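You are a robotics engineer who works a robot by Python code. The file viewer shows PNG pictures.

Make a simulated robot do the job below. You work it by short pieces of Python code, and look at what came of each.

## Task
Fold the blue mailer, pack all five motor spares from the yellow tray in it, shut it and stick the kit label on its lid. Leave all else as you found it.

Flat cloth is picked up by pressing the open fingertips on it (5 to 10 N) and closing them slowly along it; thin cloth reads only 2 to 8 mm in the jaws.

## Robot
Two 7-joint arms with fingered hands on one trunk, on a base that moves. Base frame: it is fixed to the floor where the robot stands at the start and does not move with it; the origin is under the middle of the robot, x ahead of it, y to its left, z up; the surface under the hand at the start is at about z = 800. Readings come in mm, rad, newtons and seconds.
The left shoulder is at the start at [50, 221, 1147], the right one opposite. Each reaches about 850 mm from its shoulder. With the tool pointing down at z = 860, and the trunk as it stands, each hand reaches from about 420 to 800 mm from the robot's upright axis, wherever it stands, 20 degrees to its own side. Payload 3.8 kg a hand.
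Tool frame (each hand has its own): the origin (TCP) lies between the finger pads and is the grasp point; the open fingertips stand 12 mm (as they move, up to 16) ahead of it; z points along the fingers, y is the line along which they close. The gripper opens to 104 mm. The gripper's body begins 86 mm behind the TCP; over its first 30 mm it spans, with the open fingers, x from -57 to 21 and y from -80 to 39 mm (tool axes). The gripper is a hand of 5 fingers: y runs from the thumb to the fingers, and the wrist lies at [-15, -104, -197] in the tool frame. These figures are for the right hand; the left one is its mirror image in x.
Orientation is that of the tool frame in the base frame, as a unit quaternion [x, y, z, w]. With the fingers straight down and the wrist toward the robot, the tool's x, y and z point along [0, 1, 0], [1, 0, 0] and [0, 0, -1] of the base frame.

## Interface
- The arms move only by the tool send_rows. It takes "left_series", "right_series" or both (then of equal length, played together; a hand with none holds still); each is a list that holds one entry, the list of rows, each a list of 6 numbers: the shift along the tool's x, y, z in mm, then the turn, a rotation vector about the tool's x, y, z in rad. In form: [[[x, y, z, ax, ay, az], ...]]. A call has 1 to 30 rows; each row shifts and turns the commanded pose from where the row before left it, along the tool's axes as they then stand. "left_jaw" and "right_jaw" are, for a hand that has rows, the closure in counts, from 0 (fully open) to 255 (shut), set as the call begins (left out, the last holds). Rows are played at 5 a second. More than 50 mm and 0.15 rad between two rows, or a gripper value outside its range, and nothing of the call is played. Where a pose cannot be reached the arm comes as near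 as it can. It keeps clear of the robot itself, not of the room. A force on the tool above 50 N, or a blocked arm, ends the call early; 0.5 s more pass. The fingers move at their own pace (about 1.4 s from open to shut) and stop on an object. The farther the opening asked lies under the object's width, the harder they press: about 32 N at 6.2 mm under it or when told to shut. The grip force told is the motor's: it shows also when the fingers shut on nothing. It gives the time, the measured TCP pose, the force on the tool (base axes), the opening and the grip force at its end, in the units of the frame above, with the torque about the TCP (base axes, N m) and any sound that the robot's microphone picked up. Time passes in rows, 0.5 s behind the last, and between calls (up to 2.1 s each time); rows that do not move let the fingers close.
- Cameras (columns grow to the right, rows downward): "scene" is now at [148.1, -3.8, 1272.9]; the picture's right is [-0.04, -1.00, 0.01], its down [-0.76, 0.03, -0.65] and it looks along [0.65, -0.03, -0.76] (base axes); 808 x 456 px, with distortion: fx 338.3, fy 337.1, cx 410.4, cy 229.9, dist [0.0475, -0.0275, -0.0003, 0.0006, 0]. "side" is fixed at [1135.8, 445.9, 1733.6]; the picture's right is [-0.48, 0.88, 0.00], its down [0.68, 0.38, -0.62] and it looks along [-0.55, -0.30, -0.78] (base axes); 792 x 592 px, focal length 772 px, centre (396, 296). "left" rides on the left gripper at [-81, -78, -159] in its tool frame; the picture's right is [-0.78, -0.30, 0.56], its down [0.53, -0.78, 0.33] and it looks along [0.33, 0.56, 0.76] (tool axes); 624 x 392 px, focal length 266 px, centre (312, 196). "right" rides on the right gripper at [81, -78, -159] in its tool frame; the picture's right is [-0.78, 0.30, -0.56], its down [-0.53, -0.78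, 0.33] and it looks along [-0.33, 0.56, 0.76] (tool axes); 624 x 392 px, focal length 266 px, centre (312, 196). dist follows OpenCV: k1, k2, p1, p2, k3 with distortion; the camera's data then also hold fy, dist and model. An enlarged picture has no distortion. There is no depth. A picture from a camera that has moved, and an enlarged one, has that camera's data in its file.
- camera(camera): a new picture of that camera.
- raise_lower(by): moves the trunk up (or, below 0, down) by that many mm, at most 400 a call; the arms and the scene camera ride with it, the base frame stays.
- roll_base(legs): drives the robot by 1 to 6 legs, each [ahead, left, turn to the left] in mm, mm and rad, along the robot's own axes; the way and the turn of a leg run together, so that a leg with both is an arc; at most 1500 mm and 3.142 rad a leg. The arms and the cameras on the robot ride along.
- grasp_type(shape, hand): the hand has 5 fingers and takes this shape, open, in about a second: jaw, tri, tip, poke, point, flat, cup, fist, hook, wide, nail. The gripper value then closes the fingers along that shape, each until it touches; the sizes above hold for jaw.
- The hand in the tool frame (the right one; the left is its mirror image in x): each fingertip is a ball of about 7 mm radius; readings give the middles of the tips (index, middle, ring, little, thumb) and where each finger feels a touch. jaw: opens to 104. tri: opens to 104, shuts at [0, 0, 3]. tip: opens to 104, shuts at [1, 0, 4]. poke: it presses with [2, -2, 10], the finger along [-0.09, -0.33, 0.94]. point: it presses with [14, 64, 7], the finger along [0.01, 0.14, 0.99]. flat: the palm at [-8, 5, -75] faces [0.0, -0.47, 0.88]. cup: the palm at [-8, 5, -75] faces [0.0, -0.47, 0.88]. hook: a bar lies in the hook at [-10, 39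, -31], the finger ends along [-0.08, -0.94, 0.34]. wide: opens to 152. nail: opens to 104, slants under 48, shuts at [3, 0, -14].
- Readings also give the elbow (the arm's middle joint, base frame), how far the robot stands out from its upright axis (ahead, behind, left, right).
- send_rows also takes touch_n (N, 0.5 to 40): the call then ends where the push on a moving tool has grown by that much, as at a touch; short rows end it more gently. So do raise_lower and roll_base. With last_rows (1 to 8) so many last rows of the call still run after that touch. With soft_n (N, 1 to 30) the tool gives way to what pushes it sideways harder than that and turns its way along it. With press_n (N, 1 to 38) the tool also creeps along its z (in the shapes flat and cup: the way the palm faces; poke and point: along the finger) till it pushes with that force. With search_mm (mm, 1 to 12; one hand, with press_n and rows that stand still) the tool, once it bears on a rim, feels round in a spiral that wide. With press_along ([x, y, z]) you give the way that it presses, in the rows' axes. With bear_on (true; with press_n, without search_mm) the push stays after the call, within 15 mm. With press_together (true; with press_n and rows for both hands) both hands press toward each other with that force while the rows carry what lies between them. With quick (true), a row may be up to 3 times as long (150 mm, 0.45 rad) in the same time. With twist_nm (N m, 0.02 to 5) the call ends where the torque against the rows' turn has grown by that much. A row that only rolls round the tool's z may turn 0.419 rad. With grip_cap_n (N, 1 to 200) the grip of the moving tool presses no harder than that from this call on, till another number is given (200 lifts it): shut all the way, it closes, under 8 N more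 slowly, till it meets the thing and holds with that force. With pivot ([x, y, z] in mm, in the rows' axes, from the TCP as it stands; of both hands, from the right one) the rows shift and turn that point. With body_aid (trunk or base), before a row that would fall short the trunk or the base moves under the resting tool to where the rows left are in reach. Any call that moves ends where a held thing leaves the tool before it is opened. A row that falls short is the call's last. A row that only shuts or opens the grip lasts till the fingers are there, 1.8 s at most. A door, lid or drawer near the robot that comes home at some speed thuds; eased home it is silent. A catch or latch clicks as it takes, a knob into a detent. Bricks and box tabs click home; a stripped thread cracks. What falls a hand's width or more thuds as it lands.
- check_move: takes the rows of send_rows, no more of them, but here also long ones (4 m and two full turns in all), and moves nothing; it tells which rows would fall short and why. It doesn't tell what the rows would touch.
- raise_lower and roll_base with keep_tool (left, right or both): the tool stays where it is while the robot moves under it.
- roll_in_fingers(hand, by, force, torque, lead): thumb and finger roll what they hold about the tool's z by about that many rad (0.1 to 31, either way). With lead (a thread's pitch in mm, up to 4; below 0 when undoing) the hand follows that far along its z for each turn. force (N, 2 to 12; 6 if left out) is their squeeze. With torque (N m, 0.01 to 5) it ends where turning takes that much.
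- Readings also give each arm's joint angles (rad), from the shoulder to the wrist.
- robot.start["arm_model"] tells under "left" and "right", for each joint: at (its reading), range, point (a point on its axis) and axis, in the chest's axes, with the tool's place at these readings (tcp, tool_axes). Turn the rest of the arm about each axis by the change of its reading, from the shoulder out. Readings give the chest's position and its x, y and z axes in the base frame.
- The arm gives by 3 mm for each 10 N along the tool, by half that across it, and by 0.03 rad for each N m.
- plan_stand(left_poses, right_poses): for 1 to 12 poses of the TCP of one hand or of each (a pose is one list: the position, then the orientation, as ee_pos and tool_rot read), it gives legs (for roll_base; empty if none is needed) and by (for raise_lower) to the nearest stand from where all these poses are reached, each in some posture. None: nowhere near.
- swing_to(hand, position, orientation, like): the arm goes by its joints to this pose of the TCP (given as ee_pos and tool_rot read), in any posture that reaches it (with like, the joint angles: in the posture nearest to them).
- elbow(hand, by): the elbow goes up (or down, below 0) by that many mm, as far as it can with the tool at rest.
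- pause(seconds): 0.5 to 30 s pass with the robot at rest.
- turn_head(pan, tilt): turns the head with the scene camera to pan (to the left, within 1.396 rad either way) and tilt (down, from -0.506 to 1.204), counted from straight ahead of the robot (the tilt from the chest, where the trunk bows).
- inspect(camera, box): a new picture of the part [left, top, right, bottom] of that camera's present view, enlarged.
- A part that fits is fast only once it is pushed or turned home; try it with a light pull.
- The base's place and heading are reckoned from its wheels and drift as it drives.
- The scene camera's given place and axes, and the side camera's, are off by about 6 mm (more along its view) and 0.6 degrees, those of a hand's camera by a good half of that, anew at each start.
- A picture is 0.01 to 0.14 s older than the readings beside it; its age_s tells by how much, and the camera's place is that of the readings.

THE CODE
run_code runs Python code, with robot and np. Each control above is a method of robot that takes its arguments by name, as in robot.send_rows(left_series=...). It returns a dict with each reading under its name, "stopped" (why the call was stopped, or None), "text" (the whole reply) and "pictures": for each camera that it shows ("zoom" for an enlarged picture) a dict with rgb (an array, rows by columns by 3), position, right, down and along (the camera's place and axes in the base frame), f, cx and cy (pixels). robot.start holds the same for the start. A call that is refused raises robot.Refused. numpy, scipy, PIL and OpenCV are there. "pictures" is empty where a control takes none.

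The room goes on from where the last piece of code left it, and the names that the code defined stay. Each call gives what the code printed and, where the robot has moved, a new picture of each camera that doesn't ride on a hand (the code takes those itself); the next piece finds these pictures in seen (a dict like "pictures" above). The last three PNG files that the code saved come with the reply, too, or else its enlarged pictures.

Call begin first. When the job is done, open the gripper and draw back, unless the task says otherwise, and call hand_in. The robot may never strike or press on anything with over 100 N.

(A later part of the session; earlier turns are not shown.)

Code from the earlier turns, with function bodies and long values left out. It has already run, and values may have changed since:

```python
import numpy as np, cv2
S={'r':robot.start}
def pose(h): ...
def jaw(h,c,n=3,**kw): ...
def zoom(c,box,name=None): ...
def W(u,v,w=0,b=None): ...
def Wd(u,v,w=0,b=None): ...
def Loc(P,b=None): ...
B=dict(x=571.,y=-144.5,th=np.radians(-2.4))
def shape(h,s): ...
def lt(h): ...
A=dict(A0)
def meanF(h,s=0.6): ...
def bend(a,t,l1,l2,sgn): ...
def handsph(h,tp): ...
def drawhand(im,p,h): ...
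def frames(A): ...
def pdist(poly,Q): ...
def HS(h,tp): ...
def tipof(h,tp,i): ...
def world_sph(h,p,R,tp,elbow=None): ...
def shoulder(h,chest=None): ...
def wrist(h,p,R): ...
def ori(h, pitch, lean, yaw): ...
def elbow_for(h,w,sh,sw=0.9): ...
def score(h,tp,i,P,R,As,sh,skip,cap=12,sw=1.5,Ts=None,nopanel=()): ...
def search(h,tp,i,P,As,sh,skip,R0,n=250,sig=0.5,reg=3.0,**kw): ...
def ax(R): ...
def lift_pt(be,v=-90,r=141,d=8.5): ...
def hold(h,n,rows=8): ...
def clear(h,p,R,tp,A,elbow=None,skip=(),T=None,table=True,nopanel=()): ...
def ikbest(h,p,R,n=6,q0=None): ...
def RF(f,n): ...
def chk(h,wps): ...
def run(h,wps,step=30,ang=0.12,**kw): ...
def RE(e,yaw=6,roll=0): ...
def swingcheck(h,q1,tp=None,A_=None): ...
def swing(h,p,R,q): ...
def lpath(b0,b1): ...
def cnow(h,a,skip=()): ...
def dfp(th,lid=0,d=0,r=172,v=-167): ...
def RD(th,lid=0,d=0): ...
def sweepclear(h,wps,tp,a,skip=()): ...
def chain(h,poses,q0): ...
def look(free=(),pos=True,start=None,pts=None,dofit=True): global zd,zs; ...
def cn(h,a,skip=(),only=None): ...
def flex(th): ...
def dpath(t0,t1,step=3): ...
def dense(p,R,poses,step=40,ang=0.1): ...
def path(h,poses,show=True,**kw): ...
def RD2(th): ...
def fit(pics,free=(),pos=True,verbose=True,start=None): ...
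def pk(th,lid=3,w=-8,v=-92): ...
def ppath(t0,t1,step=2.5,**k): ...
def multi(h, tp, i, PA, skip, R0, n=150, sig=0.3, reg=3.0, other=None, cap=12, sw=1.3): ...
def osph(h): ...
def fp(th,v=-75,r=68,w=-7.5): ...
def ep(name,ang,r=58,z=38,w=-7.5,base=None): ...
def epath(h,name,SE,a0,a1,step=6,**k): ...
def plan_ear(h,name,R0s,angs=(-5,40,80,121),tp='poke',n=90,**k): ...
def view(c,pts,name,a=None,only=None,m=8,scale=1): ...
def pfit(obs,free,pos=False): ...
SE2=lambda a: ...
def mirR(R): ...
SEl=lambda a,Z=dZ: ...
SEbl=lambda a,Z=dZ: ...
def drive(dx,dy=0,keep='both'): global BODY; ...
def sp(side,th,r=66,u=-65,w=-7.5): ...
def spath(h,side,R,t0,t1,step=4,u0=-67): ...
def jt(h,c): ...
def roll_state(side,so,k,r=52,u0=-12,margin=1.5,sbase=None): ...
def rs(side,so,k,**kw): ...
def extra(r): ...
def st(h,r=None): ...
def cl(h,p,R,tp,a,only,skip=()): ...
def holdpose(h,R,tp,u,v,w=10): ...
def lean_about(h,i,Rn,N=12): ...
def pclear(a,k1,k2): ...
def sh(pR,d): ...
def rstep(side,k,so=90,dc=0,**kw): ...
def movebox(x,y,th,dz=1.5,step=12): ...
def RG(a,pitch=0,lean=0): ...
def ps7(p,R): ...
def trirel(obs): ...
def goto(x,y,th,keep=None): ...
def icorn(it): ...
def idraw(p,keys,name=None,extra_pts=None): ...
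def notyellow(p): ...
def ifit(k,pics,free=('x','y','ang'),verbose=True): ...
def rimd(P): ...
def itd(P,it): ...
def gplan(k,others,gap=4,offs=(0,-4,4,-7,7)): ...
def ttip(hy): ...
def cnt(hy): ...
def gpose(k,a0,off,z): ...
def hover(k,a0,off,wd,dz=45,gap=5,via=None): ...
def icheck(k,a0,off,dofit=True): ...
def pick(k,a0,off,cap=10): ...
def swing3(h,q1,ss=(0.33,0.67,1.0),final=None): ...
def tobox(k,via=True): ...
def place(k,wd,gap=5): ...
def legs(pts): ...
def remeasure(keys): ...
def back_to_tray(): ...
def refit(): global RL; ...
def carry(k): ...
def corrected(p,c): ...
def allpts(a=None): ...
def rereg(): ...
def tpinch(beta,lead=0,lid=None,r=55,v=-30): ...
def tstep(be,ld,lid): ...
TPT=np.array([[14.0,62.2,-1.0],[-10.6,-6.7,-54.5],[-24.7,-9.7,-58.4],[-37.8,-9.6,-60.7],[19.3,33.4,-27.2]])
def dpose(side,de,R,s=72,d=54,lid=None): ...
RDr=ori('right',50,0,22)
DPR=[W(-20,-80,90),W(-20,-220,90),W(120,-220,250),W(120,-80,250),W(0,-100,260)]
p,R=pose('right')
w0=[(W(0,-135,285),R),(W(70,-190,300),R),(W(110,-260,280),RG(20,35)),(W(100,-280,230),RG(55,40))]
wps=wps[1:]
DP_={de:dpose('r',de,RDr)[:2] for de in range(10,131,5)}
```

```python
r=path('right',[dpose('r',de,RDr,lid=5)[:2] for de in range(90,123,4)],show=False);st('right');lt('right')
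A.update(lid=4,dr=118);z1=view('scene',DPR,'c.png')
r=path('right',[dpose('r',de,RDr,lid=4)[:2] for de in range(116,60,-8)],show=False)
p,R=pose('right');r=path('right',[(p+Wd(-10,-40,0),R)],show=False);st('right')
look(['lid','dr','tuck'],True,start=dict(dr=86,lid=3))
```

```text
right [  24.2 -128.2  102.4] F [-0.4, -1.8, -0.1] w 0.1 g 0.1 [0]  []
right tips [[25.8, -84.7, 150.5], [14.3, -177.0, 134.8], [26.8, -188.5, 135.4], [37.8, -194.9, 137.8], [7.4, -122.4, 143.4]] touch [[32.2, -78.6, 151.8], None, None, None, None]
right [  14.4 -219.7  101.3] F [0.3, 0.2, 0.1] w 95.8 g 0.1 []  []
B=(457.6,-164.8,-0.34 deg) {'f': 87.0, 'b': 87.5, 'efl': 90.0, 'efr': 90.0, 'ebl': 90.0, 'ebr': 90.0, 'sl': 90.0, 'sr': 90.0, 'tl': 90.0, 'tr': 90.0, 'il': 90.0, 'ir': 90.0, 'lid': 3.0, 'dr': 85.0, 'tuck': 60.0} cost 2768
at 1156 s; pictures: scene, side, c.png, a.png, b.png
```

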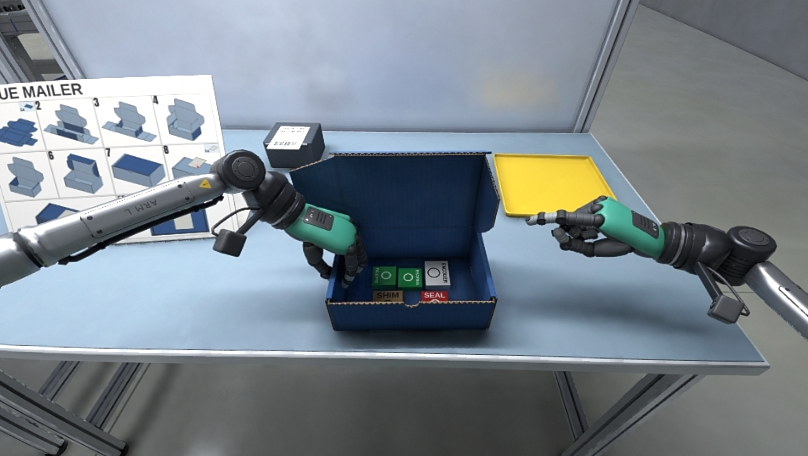

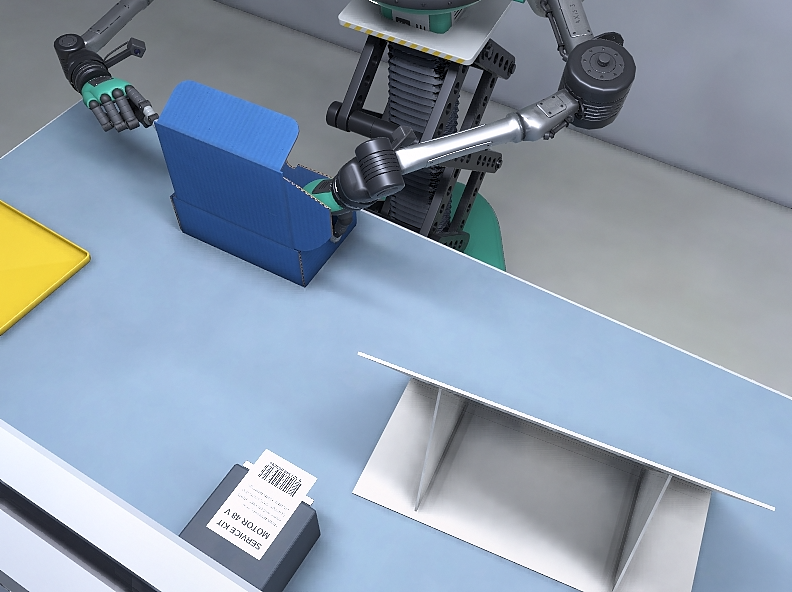

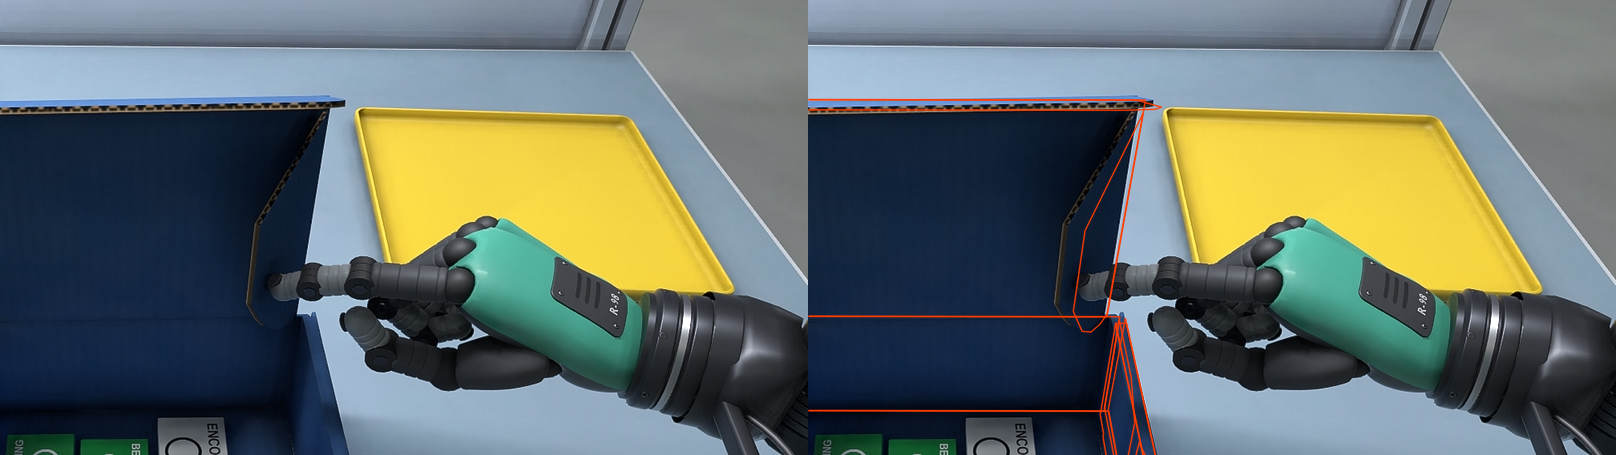

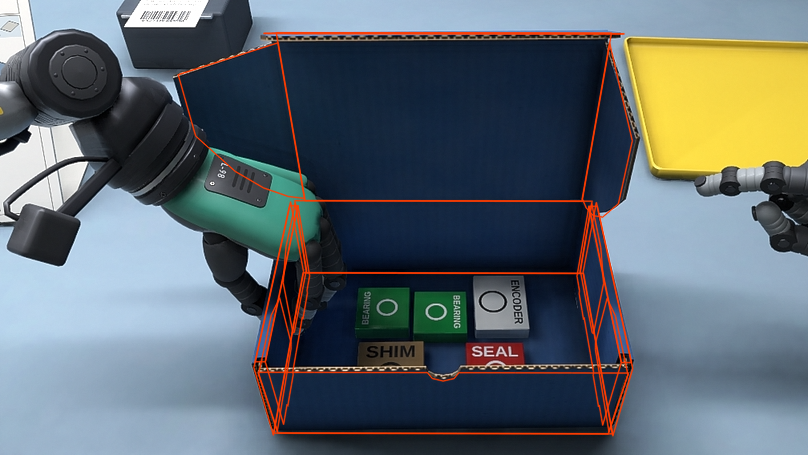

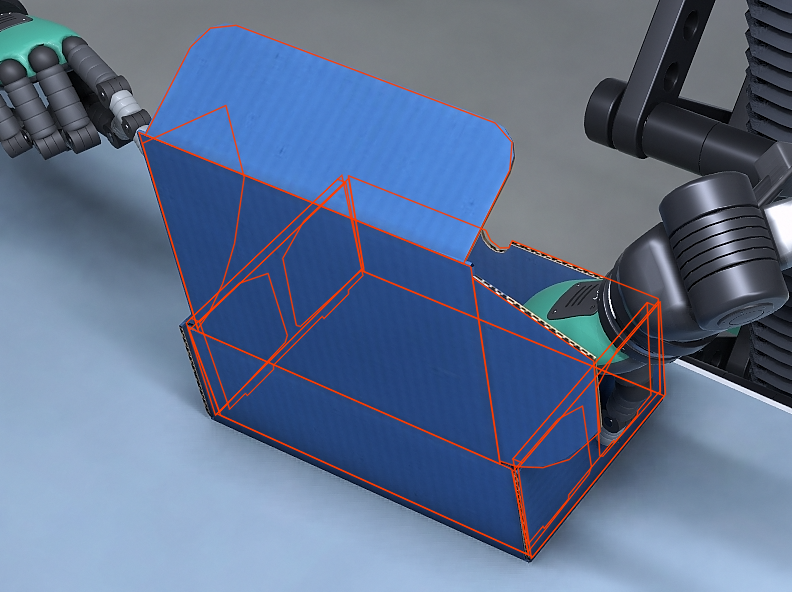

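```python
B.update(x=462.0,y=-164.2,th=np.radians(0.1));A.update(lid=4.5,tuck=61)
r=path('right',[dpose('r',de,RDr,lid=5)[:2] for de in (70,80,90,100,108,114,119,123,126)],show=False);st('right')
r=path('right',[dpose('r',de,RDr,lid=4)[:2] for de in range(118,60,-8)],show=False)
p,R=pose('right');r=path('right',[(p+Wd(-10,-50,10),R)],show=False)
shape('right','jaw')
RF0=RG(np.degrees(B['th']))
uf=-78.5
wps=[(W(-40,-210,150),RG(45,10)),(W(uf,-60,135),RF0),(W(uf,-45,120),RF0),(W(uf,-45,55),RF0)]
A['dr']=88
print(sweepclear('right',wps,jt('right',165),A),[round(np.linalg.norm(wrist('right',P,Q)-shoulder('right'))) for P,Q in wps]);chk('right',wps)
look(['lid','dr','tuck'],False)
```

```text
right [  23.5 -127.9  101.1] F [0.2, -1.8, 0.0] w 95.8 g 0.1 [0]  []
(8.6, 'dr', 'f1', [-64.0, -116.0, 141.0]) [349, 315, 323, 335]
every row is in reach
B=(462.0,-164.2,0.10 deg) {'f': 87.0, 'b': 87.5, 'efl': 90.0, 'efr': 90.0, 'ebl': 90.0, 'ebr': 90.0, 'sl': 90.0, 'sr': 90.0, 'tl': 90.0, 'tr': 90.0, 'il': 90.0, 'ir': 90.0, 'lid': 4.1, 'dr': 89.0, 'tuck': 59.0} cost 2012
at 1165 s; pictures: scene, side, a.png, b.png
```

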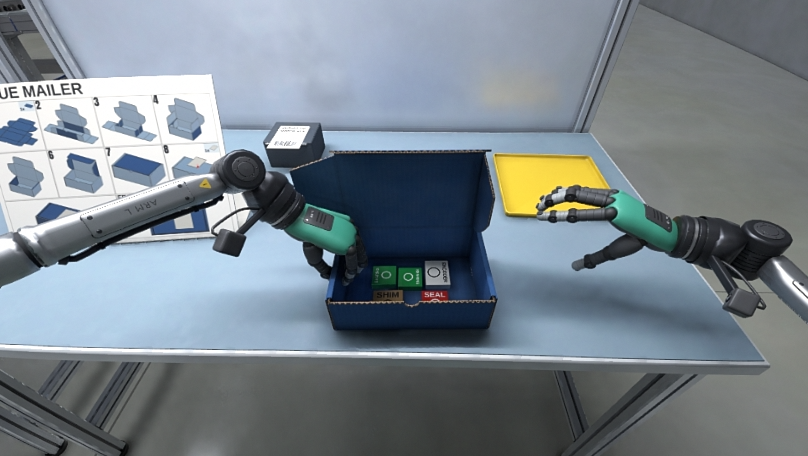

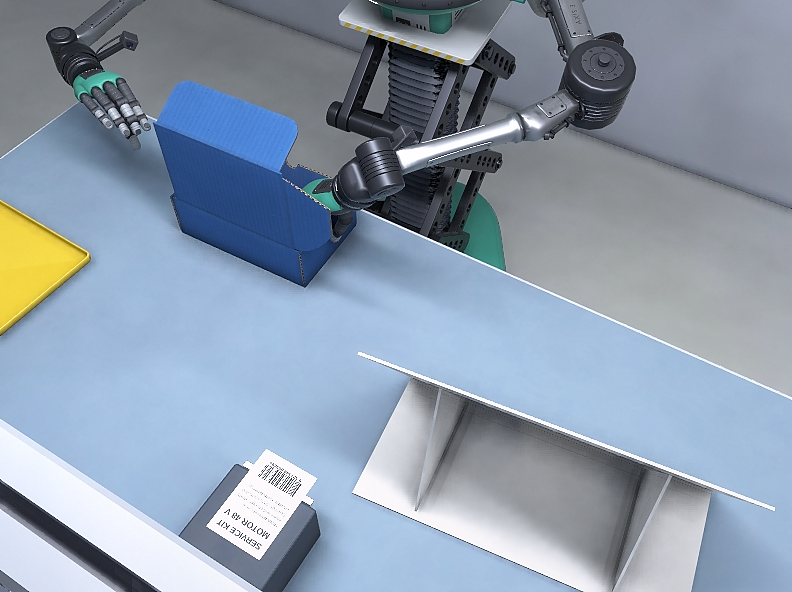

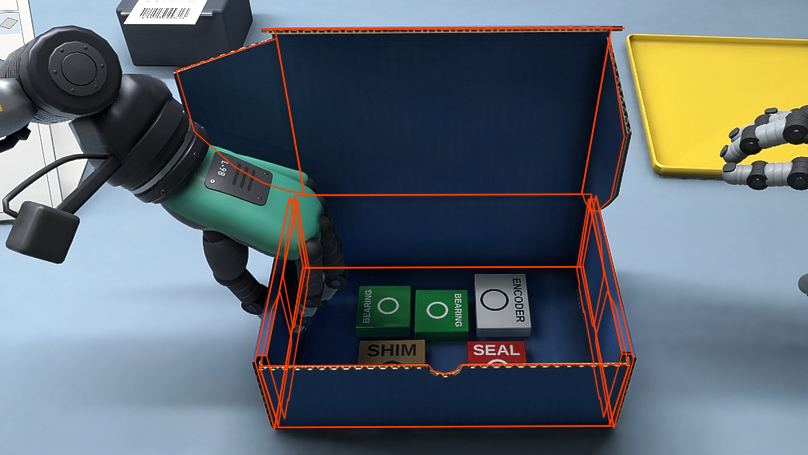

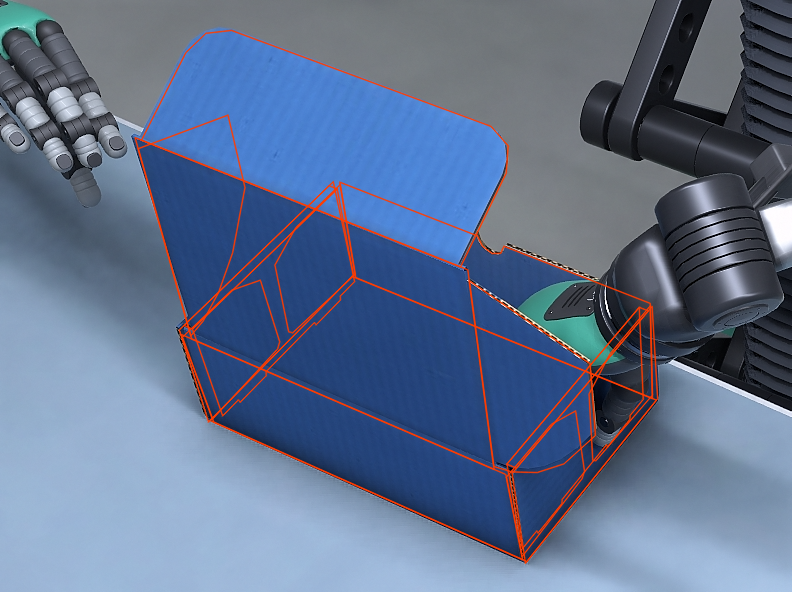

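```python
p,R=pose('left')
r=path('left',[(p+[0,0,3],R)],show=False);r=jaw('left',150,4)
p,R=pose('left');r=path('left',[(W(-12,117,125),R),(W(-20,230,170),R)],show=False);st('left')
wps=[(W(-55,-210,150),RG(45,10)),(W(-92,-110,140),RG(15)),(W(uf,-38,122),RF0)]
print(sweepclear('right',wps,jt('right',165),A))
if chk('right',wps+[(W(uf,-38,52),RF0)]):
    r=path('right',wps,show=False,right_jaw=165)
    look(['lid'],True)
    r=path('right',[(W(uf-0.5,-38,52),RF0)],show=False);r=jaw('right',255,5,grip_cap_n=25);st('right');r=hold('right',10,6)
RDl=ori('left',50,0,22);TPL=TPT*[-1,1,1]
p0=dpose('l',-12,RDl,lid=A['lid'])[0]
wpl=[(p0+Wd(-40,90,60),RDl),(p0+Wd(0,50,10),RDl),(p0,RDl)]
print(sweepclear('left',wpl,TPL,A),[wrist('left',P,Q).round() for P,Q in wpl]);chk('left',wpl+[dpose('l',de,RDl)[:2] for de in(45,75,125)])
```

```text
left [-19.3 230.1 165.9] F [0.0, 0.2, -0.7] w 41.9 g 0.1 []  []
(31.2, 'dr', 'f1', [-86.0, -127.0, 142.0])
every row is in reach
B=(461.0,-164.2,0.56 deg) {'f': 87.0, 'b': 87.5, 'efl': 90.0, 'efr': 90.0, 'ebl': 90.0, 'ebr': 90.0, 'sl': 90.0, 'sr': 90.0, 'tl': 90.0, 'tr': 90.0, 'il': 90.0, 'ir': 90.0, 'lid': 4.1, 'dr': 89.0, 'tuck': 59.0} cost 3235
right [-77.4 -37.1  52.7] F [-0.3, 0.1, -0.4] w 0.0 g 24.6 [0, 1, 2, 4]  []
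t=1182.6 stop=None
 right p=[384.1, -202.8, 852.9] q=[0.707, 0.707, 0.005, 0.004] F=[-1.5, -0.7, 8.7] w=0.0 g=25.4
right tips [[-72.1, -34.0, 49.5], [-73.4, -48.4, 50.5], [-74.3, -65.3, 53.2], [-76.8, -79.7, 65.2], [-83.8, -38.7, 50.6]] touch [[-75.7, -33.7, 49.8], [-77.1, -47.3, 49.3], [-79.9, -64.0, 52.2], None, [-80.7, -37.9, 50.6]]
(-2.4, 'dl', 'f0', [91.0, 202.0, 108.0]) [array([ 440.,  335., 1015.]), array([480., 296., 965.]), array([480., 246., 955.])]
every row is in reach
at 1183 s; pictures: scene, side, a.png, b.png
```

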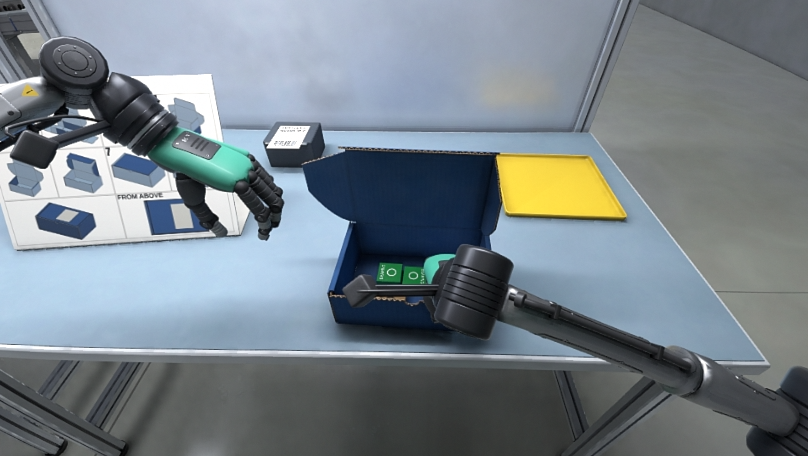

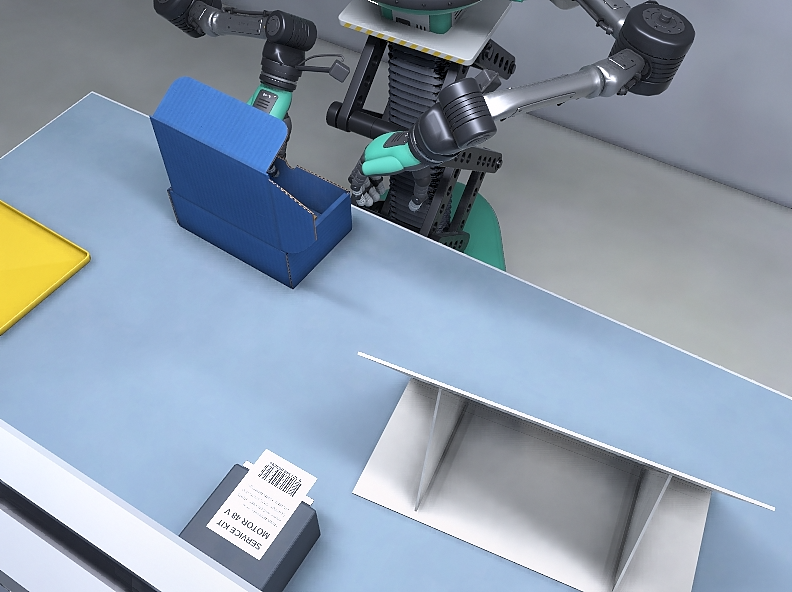

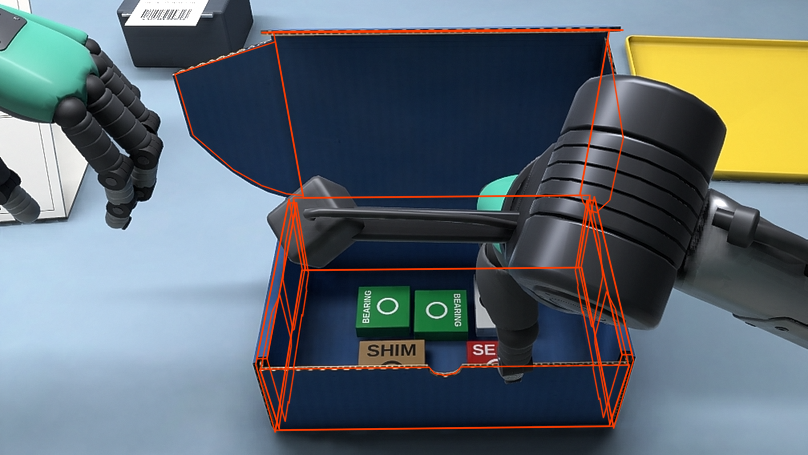

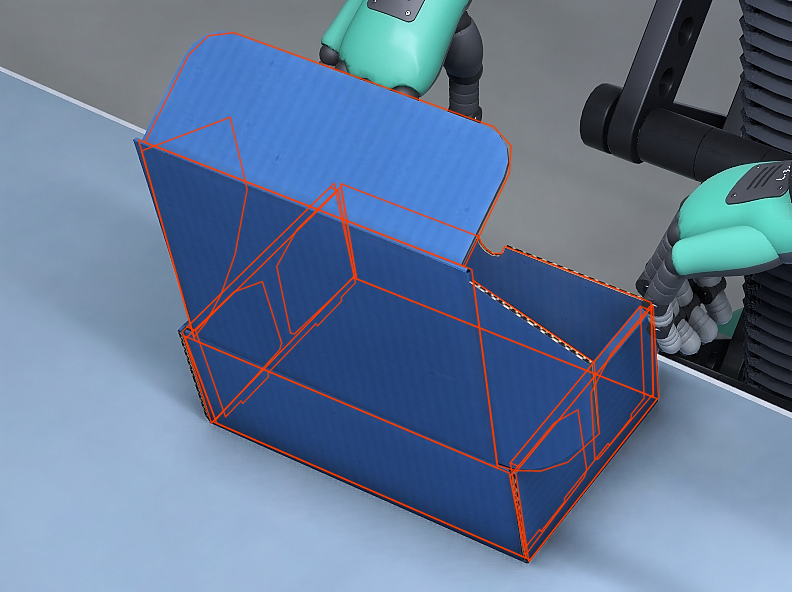

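```python
B.update(th=np.radians(-4),x=463,y=-168);look(['lid'],True)
RDl=ori('left',50,0,20)
p0=dpose('l',-16,RDl,lid=A['lid'])[0]
wpl=[(p0+Wd(-40,90,60),RDl),(p0+Wd(0,50,10),RDl),(p0,RDl)]
print(sweepclear('left',wpl,TPL,A))
if chk('left',wpl+[dpose('l',de,RDl)[:2] for de in(45,75,125)]):
    r=path('left',wpl[:1],show=False);shape('left','point');r=path('left',wpl[1:],show=False);lt('left');print(r['left_joint angles']);st('right')
DPL=[W(-20,80,90),W(-20,220,90),W(120,220,250),W(120,80,250),W(0,100,260)]
z1=view('scene',DPL,'a.png');z2=view('side',DPL,'b.png')
```

```text
B=(462.2,-171.0,-5.15 deg) {'f': 87.0, 'b': 87.5, 'efl': 90.0, 'efr': 90.0, 'ebl': 90.0, 'ebr': 90.0, 'sl': 90.0, 'sr': 90.0, 'tl': 90.0, 'tr': 90.0, 'il': 90.0, 'ir': 90.0, 'lid': 4.1, 'dr': 89.0, 'tuck': 59.0} cost 1646
(1.8, 'dl', 'f0', [96.0, 201.0, 108.0])
every row is in reach
left tips [[97.3, 158.7, 156.4], [89.4, 250.4, 140.5], [101.8, 260.1, 142.9], [111.9, 267.6, 145.1], [79.1, 195.5, 149.1]] touch None
[1.148, 0.648, -0.984, 0.77, -0.468, 1.288, 1.401]
right [-74.6 -38.9  52.5] F [-0.9, -2.3, 8.1] w 0.0 g 24.5 [0, 1, 2, 4]  []
at 1188 s; pictures: scene, side, a.png, b.png
```

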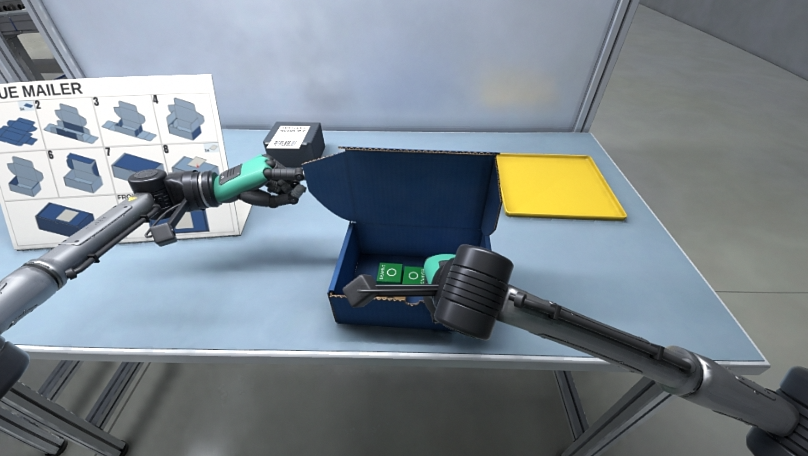

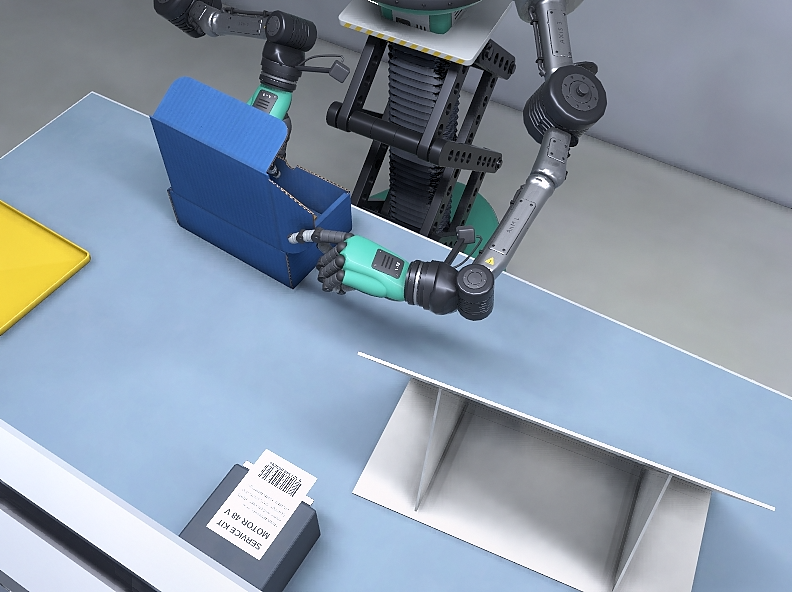

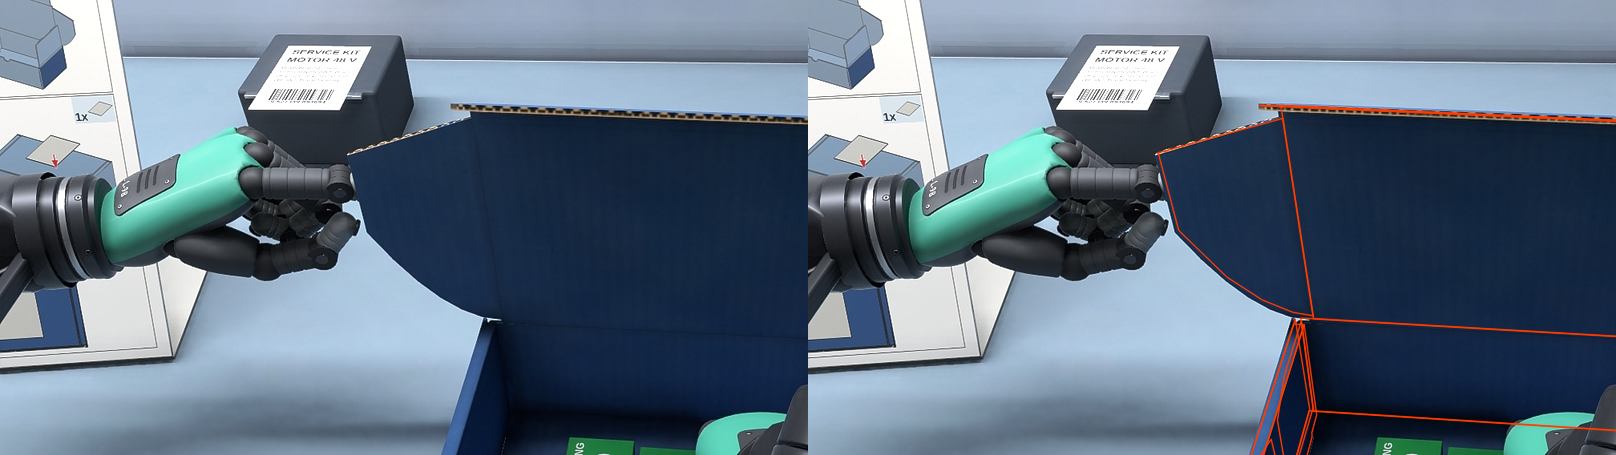

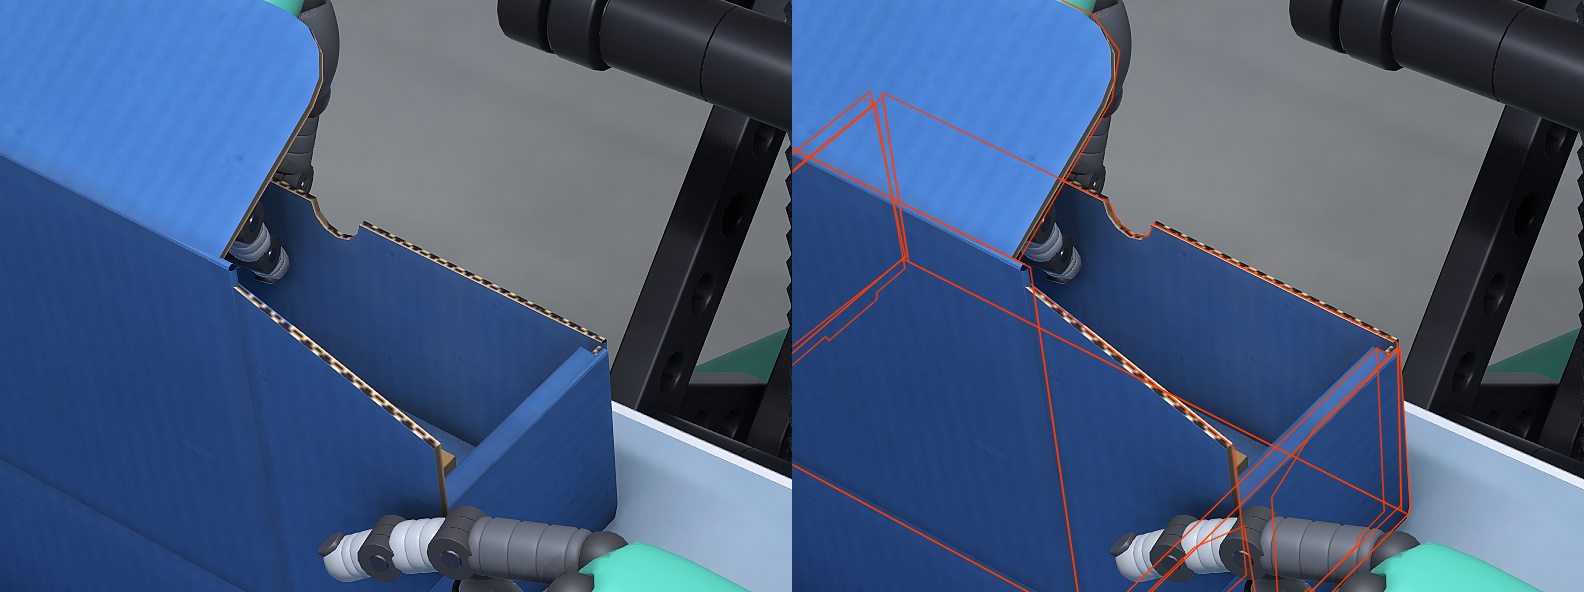

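```python
DP_={de:dpose('l',de,RDl)[:2] for de in range(-10,131,5)}
r=path('left',[DP_[d] for d in range(-10,46,5)],show=False);st('left');st('right')
z2=view('side',DPL,'c.png')
r=path('left',[DP_[d] for d in range(50,86,5)],show=False);st('left');lt('left');st('right')
look(['lid','dl'],True,start=dict(dl=83,lid=10))
```

```text
left [ 33.4 197.   98.3] F [2.2, 2.5, 0.0] w 0.0 g 0.0 [0]  []
right [-76.1 -37.2  51.3] F [-4.3, -1.3, 10.3] w 0.0 g 25.1 [0, 1, 2, 4]  []
left [ 23.  163.4 103. ] F [0.7, 1.5, -0.3] w 0.0 g 0.0 [0]  []
left tips [[22.5, 119.7, 151.4], [15.9, 213.0, 134.5], [28.4, 222.6, 136.8], [38.6, 230.1, 139.0], [5.4, 158.2, 143.4]] touch [[20.4, 112.3, 152.9], None, None, None, None]
right [-75.9 -37.3  51.3] F [-2.4, -1.6, 9.6] w 0.0 g 24.8 [0, 1, 2, 4]  []
B=(463.2,-171.0,-4.57 deg) {'f': 87.0, 'b': 87.5, 'efl': 90.0, 'efr': 90.0, 'ebl': 90.0, 'ebr': 90.0, 'sl': 90.0, 'sr': 90.0, 'tl': 90.0, 'tr': 90.0, 'il': 90.0, 'ir': 90.0, 'lid': 9.0, 'dl': 89.0, 'dr': 89.0, 'tuck': 59.0} cost 2598
at 1193 s; pictures: scene, side, c.png, a.png, b.png
```

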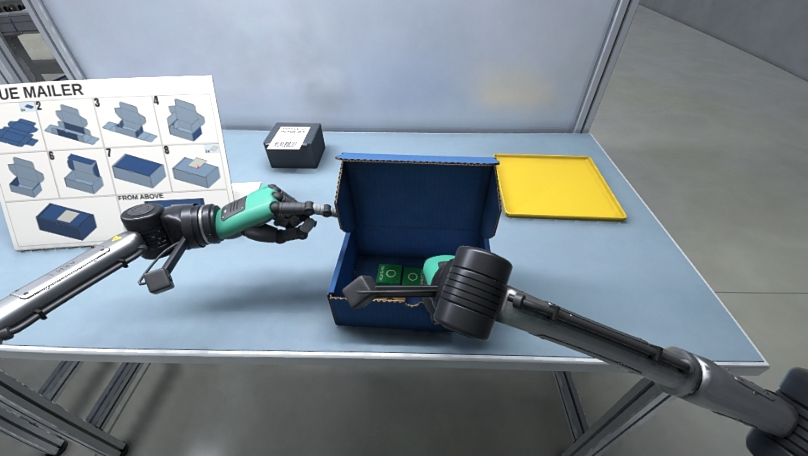

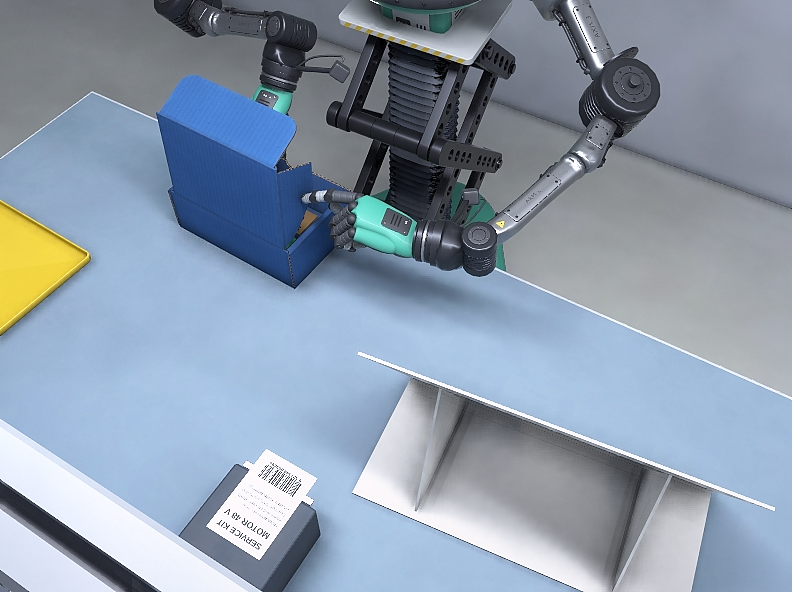

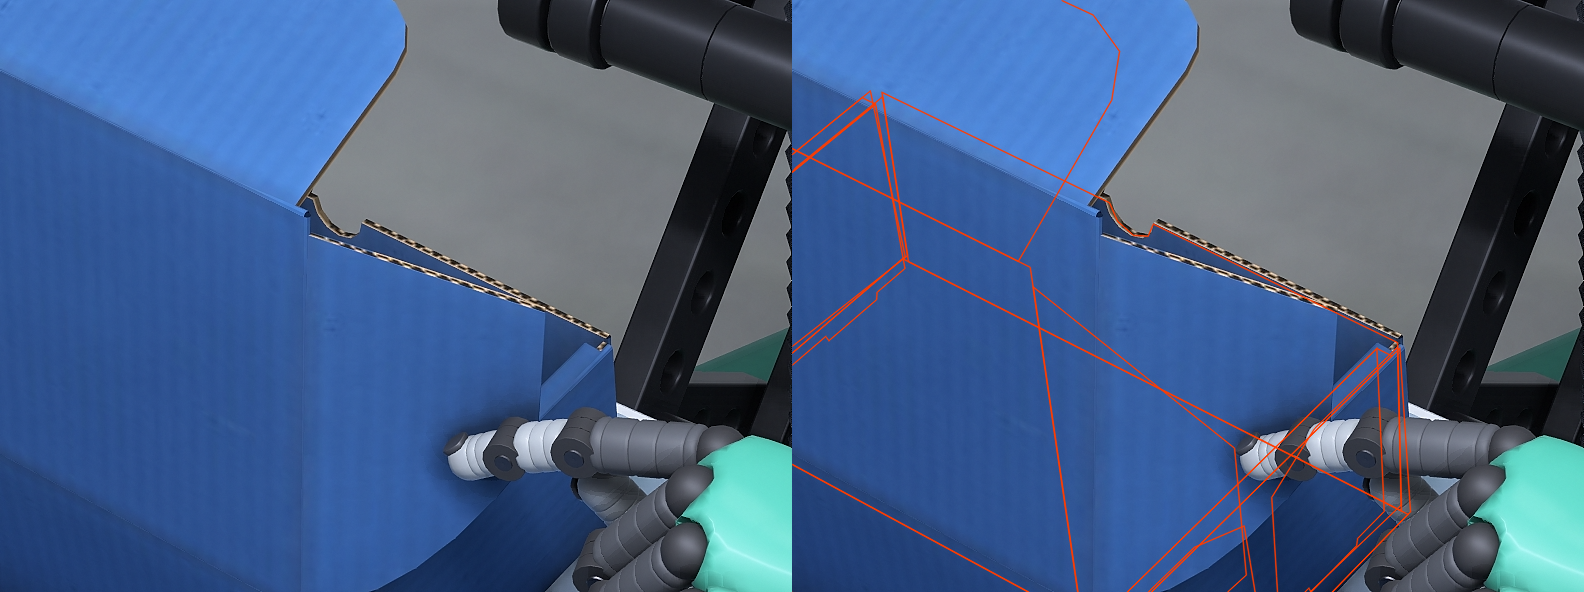

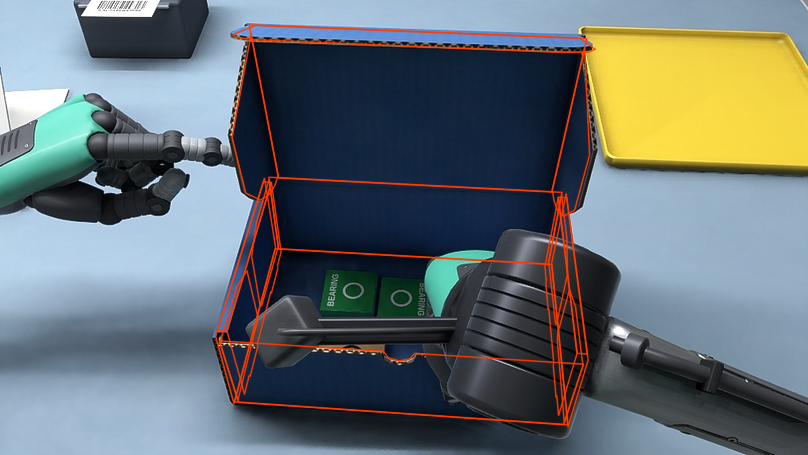

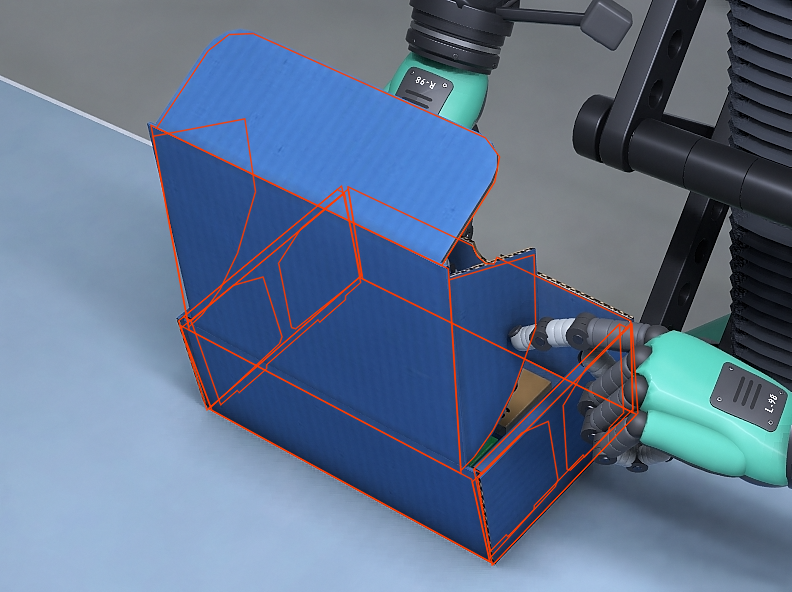

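```python
r=path('left',[dpose('l',de,RDl,lid=8)[:2] for de in (92,98,104,110,115,119,123)],show=False);st('left');lt('left')
look(['lid','dl'],True,start=dict(dl=126,lid=6))
r=path('left',[dpose('l',de,RDl,lid=7)[:2] for de in range(116,60,-8)],show=False)
p,R=pose('left');r=path('left',[(p+Wd(-5,45,5),R)],show=False);st('left')
look(['lid','dl','dr'],True,start=dict(dl=86,lid=7))
```

```text
left [ 14.  129.4  92.1] F [0.2, 1.7, -0.5] w 0.0 g 0.0 [0]  []
left tips [[14.0, 87.3, 139.0], [7.8, 179.2, 123.4], [20.3, 188.7, 125.6], [30.6, 196.1, 127.6], [-3.3, 124.5, 132.7]] touch [[19.7, 80.9, 140.6], None, None, None, None]
B=(461.2,-170.0,-4.46 deg) {'f': 87.0, 'b': 87.5, 'efl': 90.0, 'efr': 90.0, 'ebl': 90.0, 'ebr': 90.0, 'sl': 90.0, 'sr': 90.0, 'tl': 90.0, 'tr': 90.0, 'il': 90.0, 'ir': 90.0, 'lid': 6.4, 'dl': 130.4, 'dr': 89.0, 'tuck': 59.0} cost 2502
left [ 14.9 224.1 102.2] F [-0.2, -0.5, -0.5] w 0.0 g 0.1 []  []
B=(463.6,-170.0,-4.46 deg) {'f': 87.0, 'b': 87.5, 'efl': 90.0, 'efr': 90.0, 'ebl': 90.0, 'ebr': 90.0, 'sl': 90.0, 'sr': 90.0, 'tl': 90.0, 'tr': 90.0, 'il': 90.0, 'ir': 90.0, 'lid': 5.0, 'dl': 80.0, 'dr': 87.0, 'tuck': 59.0} cost 1961
at 1198 s; pictures: scene, side, a.png, b.png
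```

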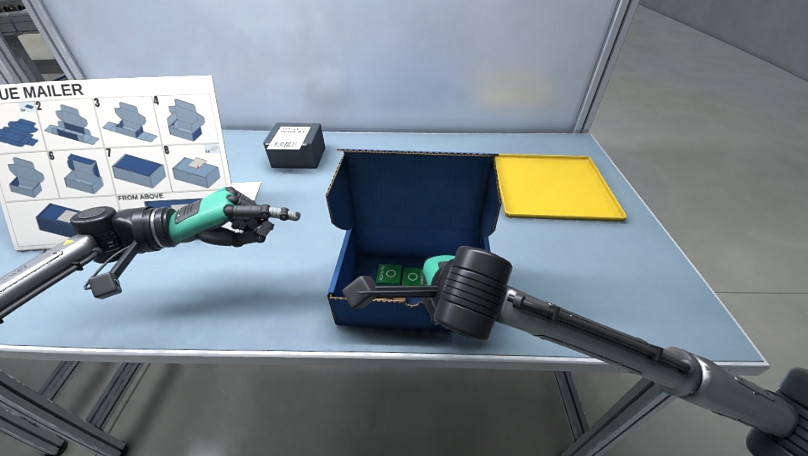

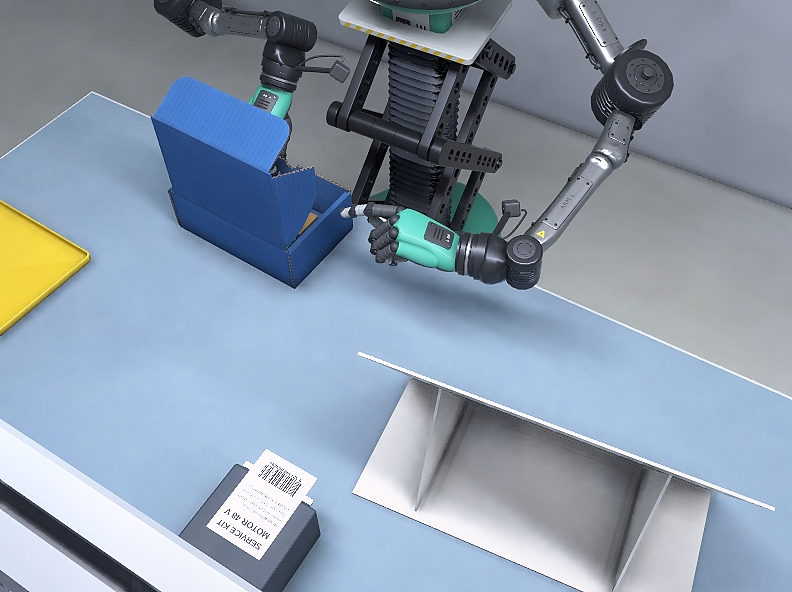

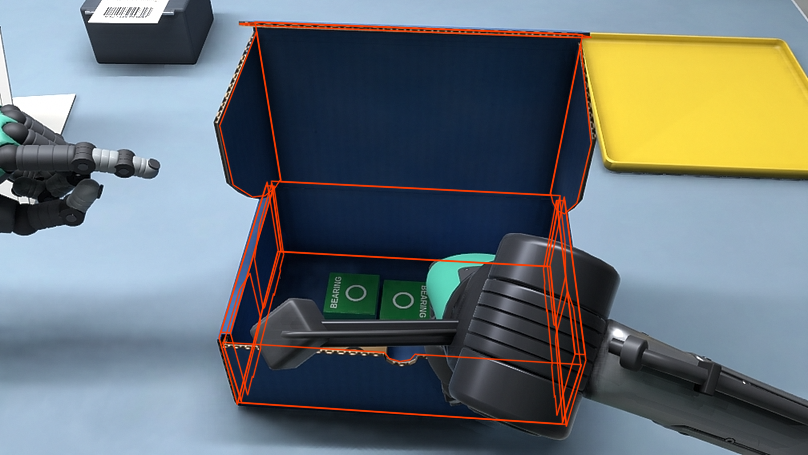

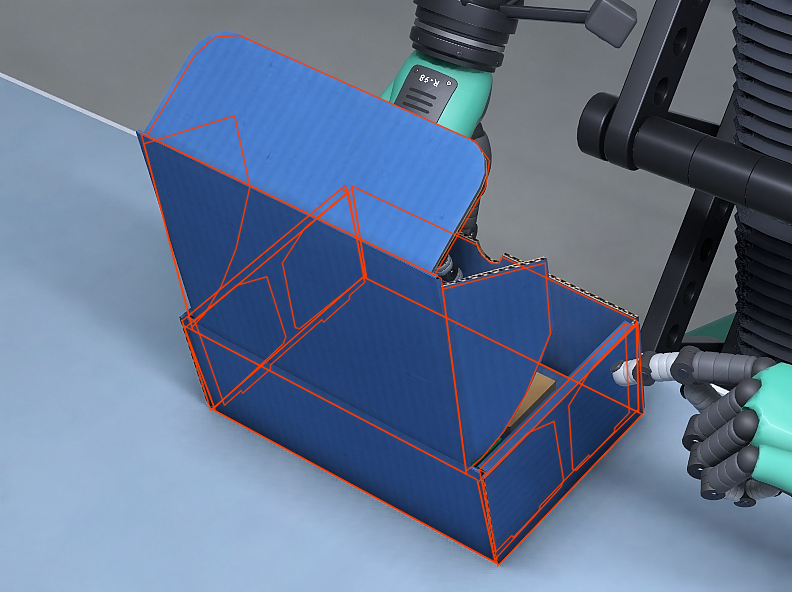

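```python
r=path('left',[dpose('l',de,RDl,lid=6)[:2] for de in (66,78,90,100,110,118,124,128,131,133)],show=False);st('left');lt('left')
r=path('left',[dpose('l',de,RDl,lid=6)[:2] for de in range(126,60,-8)],show=False)
p,R=pose('left');r=path('left',[(p+Wd(-5,45,5),R)],show=False);st('left')
look(['lid','dl','dr'],True,start=dict(dl=86))
```

```text
left [ 23.5 121.   97. ] F [-0.5, 2.2, -0.2] w 96.1 g 0.0 [0]  []
left tips [[23.6, 78.5, 143.6], [16.8, 170.5, 128.7], [29.3, 180.1, 130.9], [39.5, 187.5, 133.0], [6.1, 115.7, 137.5]] touch [[30.2, 72.3, 146.0], None, None, None, None]
left [ 22.3 231.8 104.8] F [0.0, 0.4, -0.1] w 96.1 g 0.2 []  []
B=(462.2,-170.4,-4.29 deg) {'f': 87.0, 'b': 87.5, 'efl': 90.0, 'efr': 90.0, 'ebl': 90.0, 'ebr': 90.0, 'sl': 90.0, 'sr': 90.0, 'tl': 90.0, 'tr': 90.0, 'il': 90.0, 'ir': 90.0, 'lid': 4.0, 'dl': 88.6, 'dr': 88.0, 'tuck': 59.0} cost 1599
at 1204 s; pictures: scene, side, a.png, b.png
```

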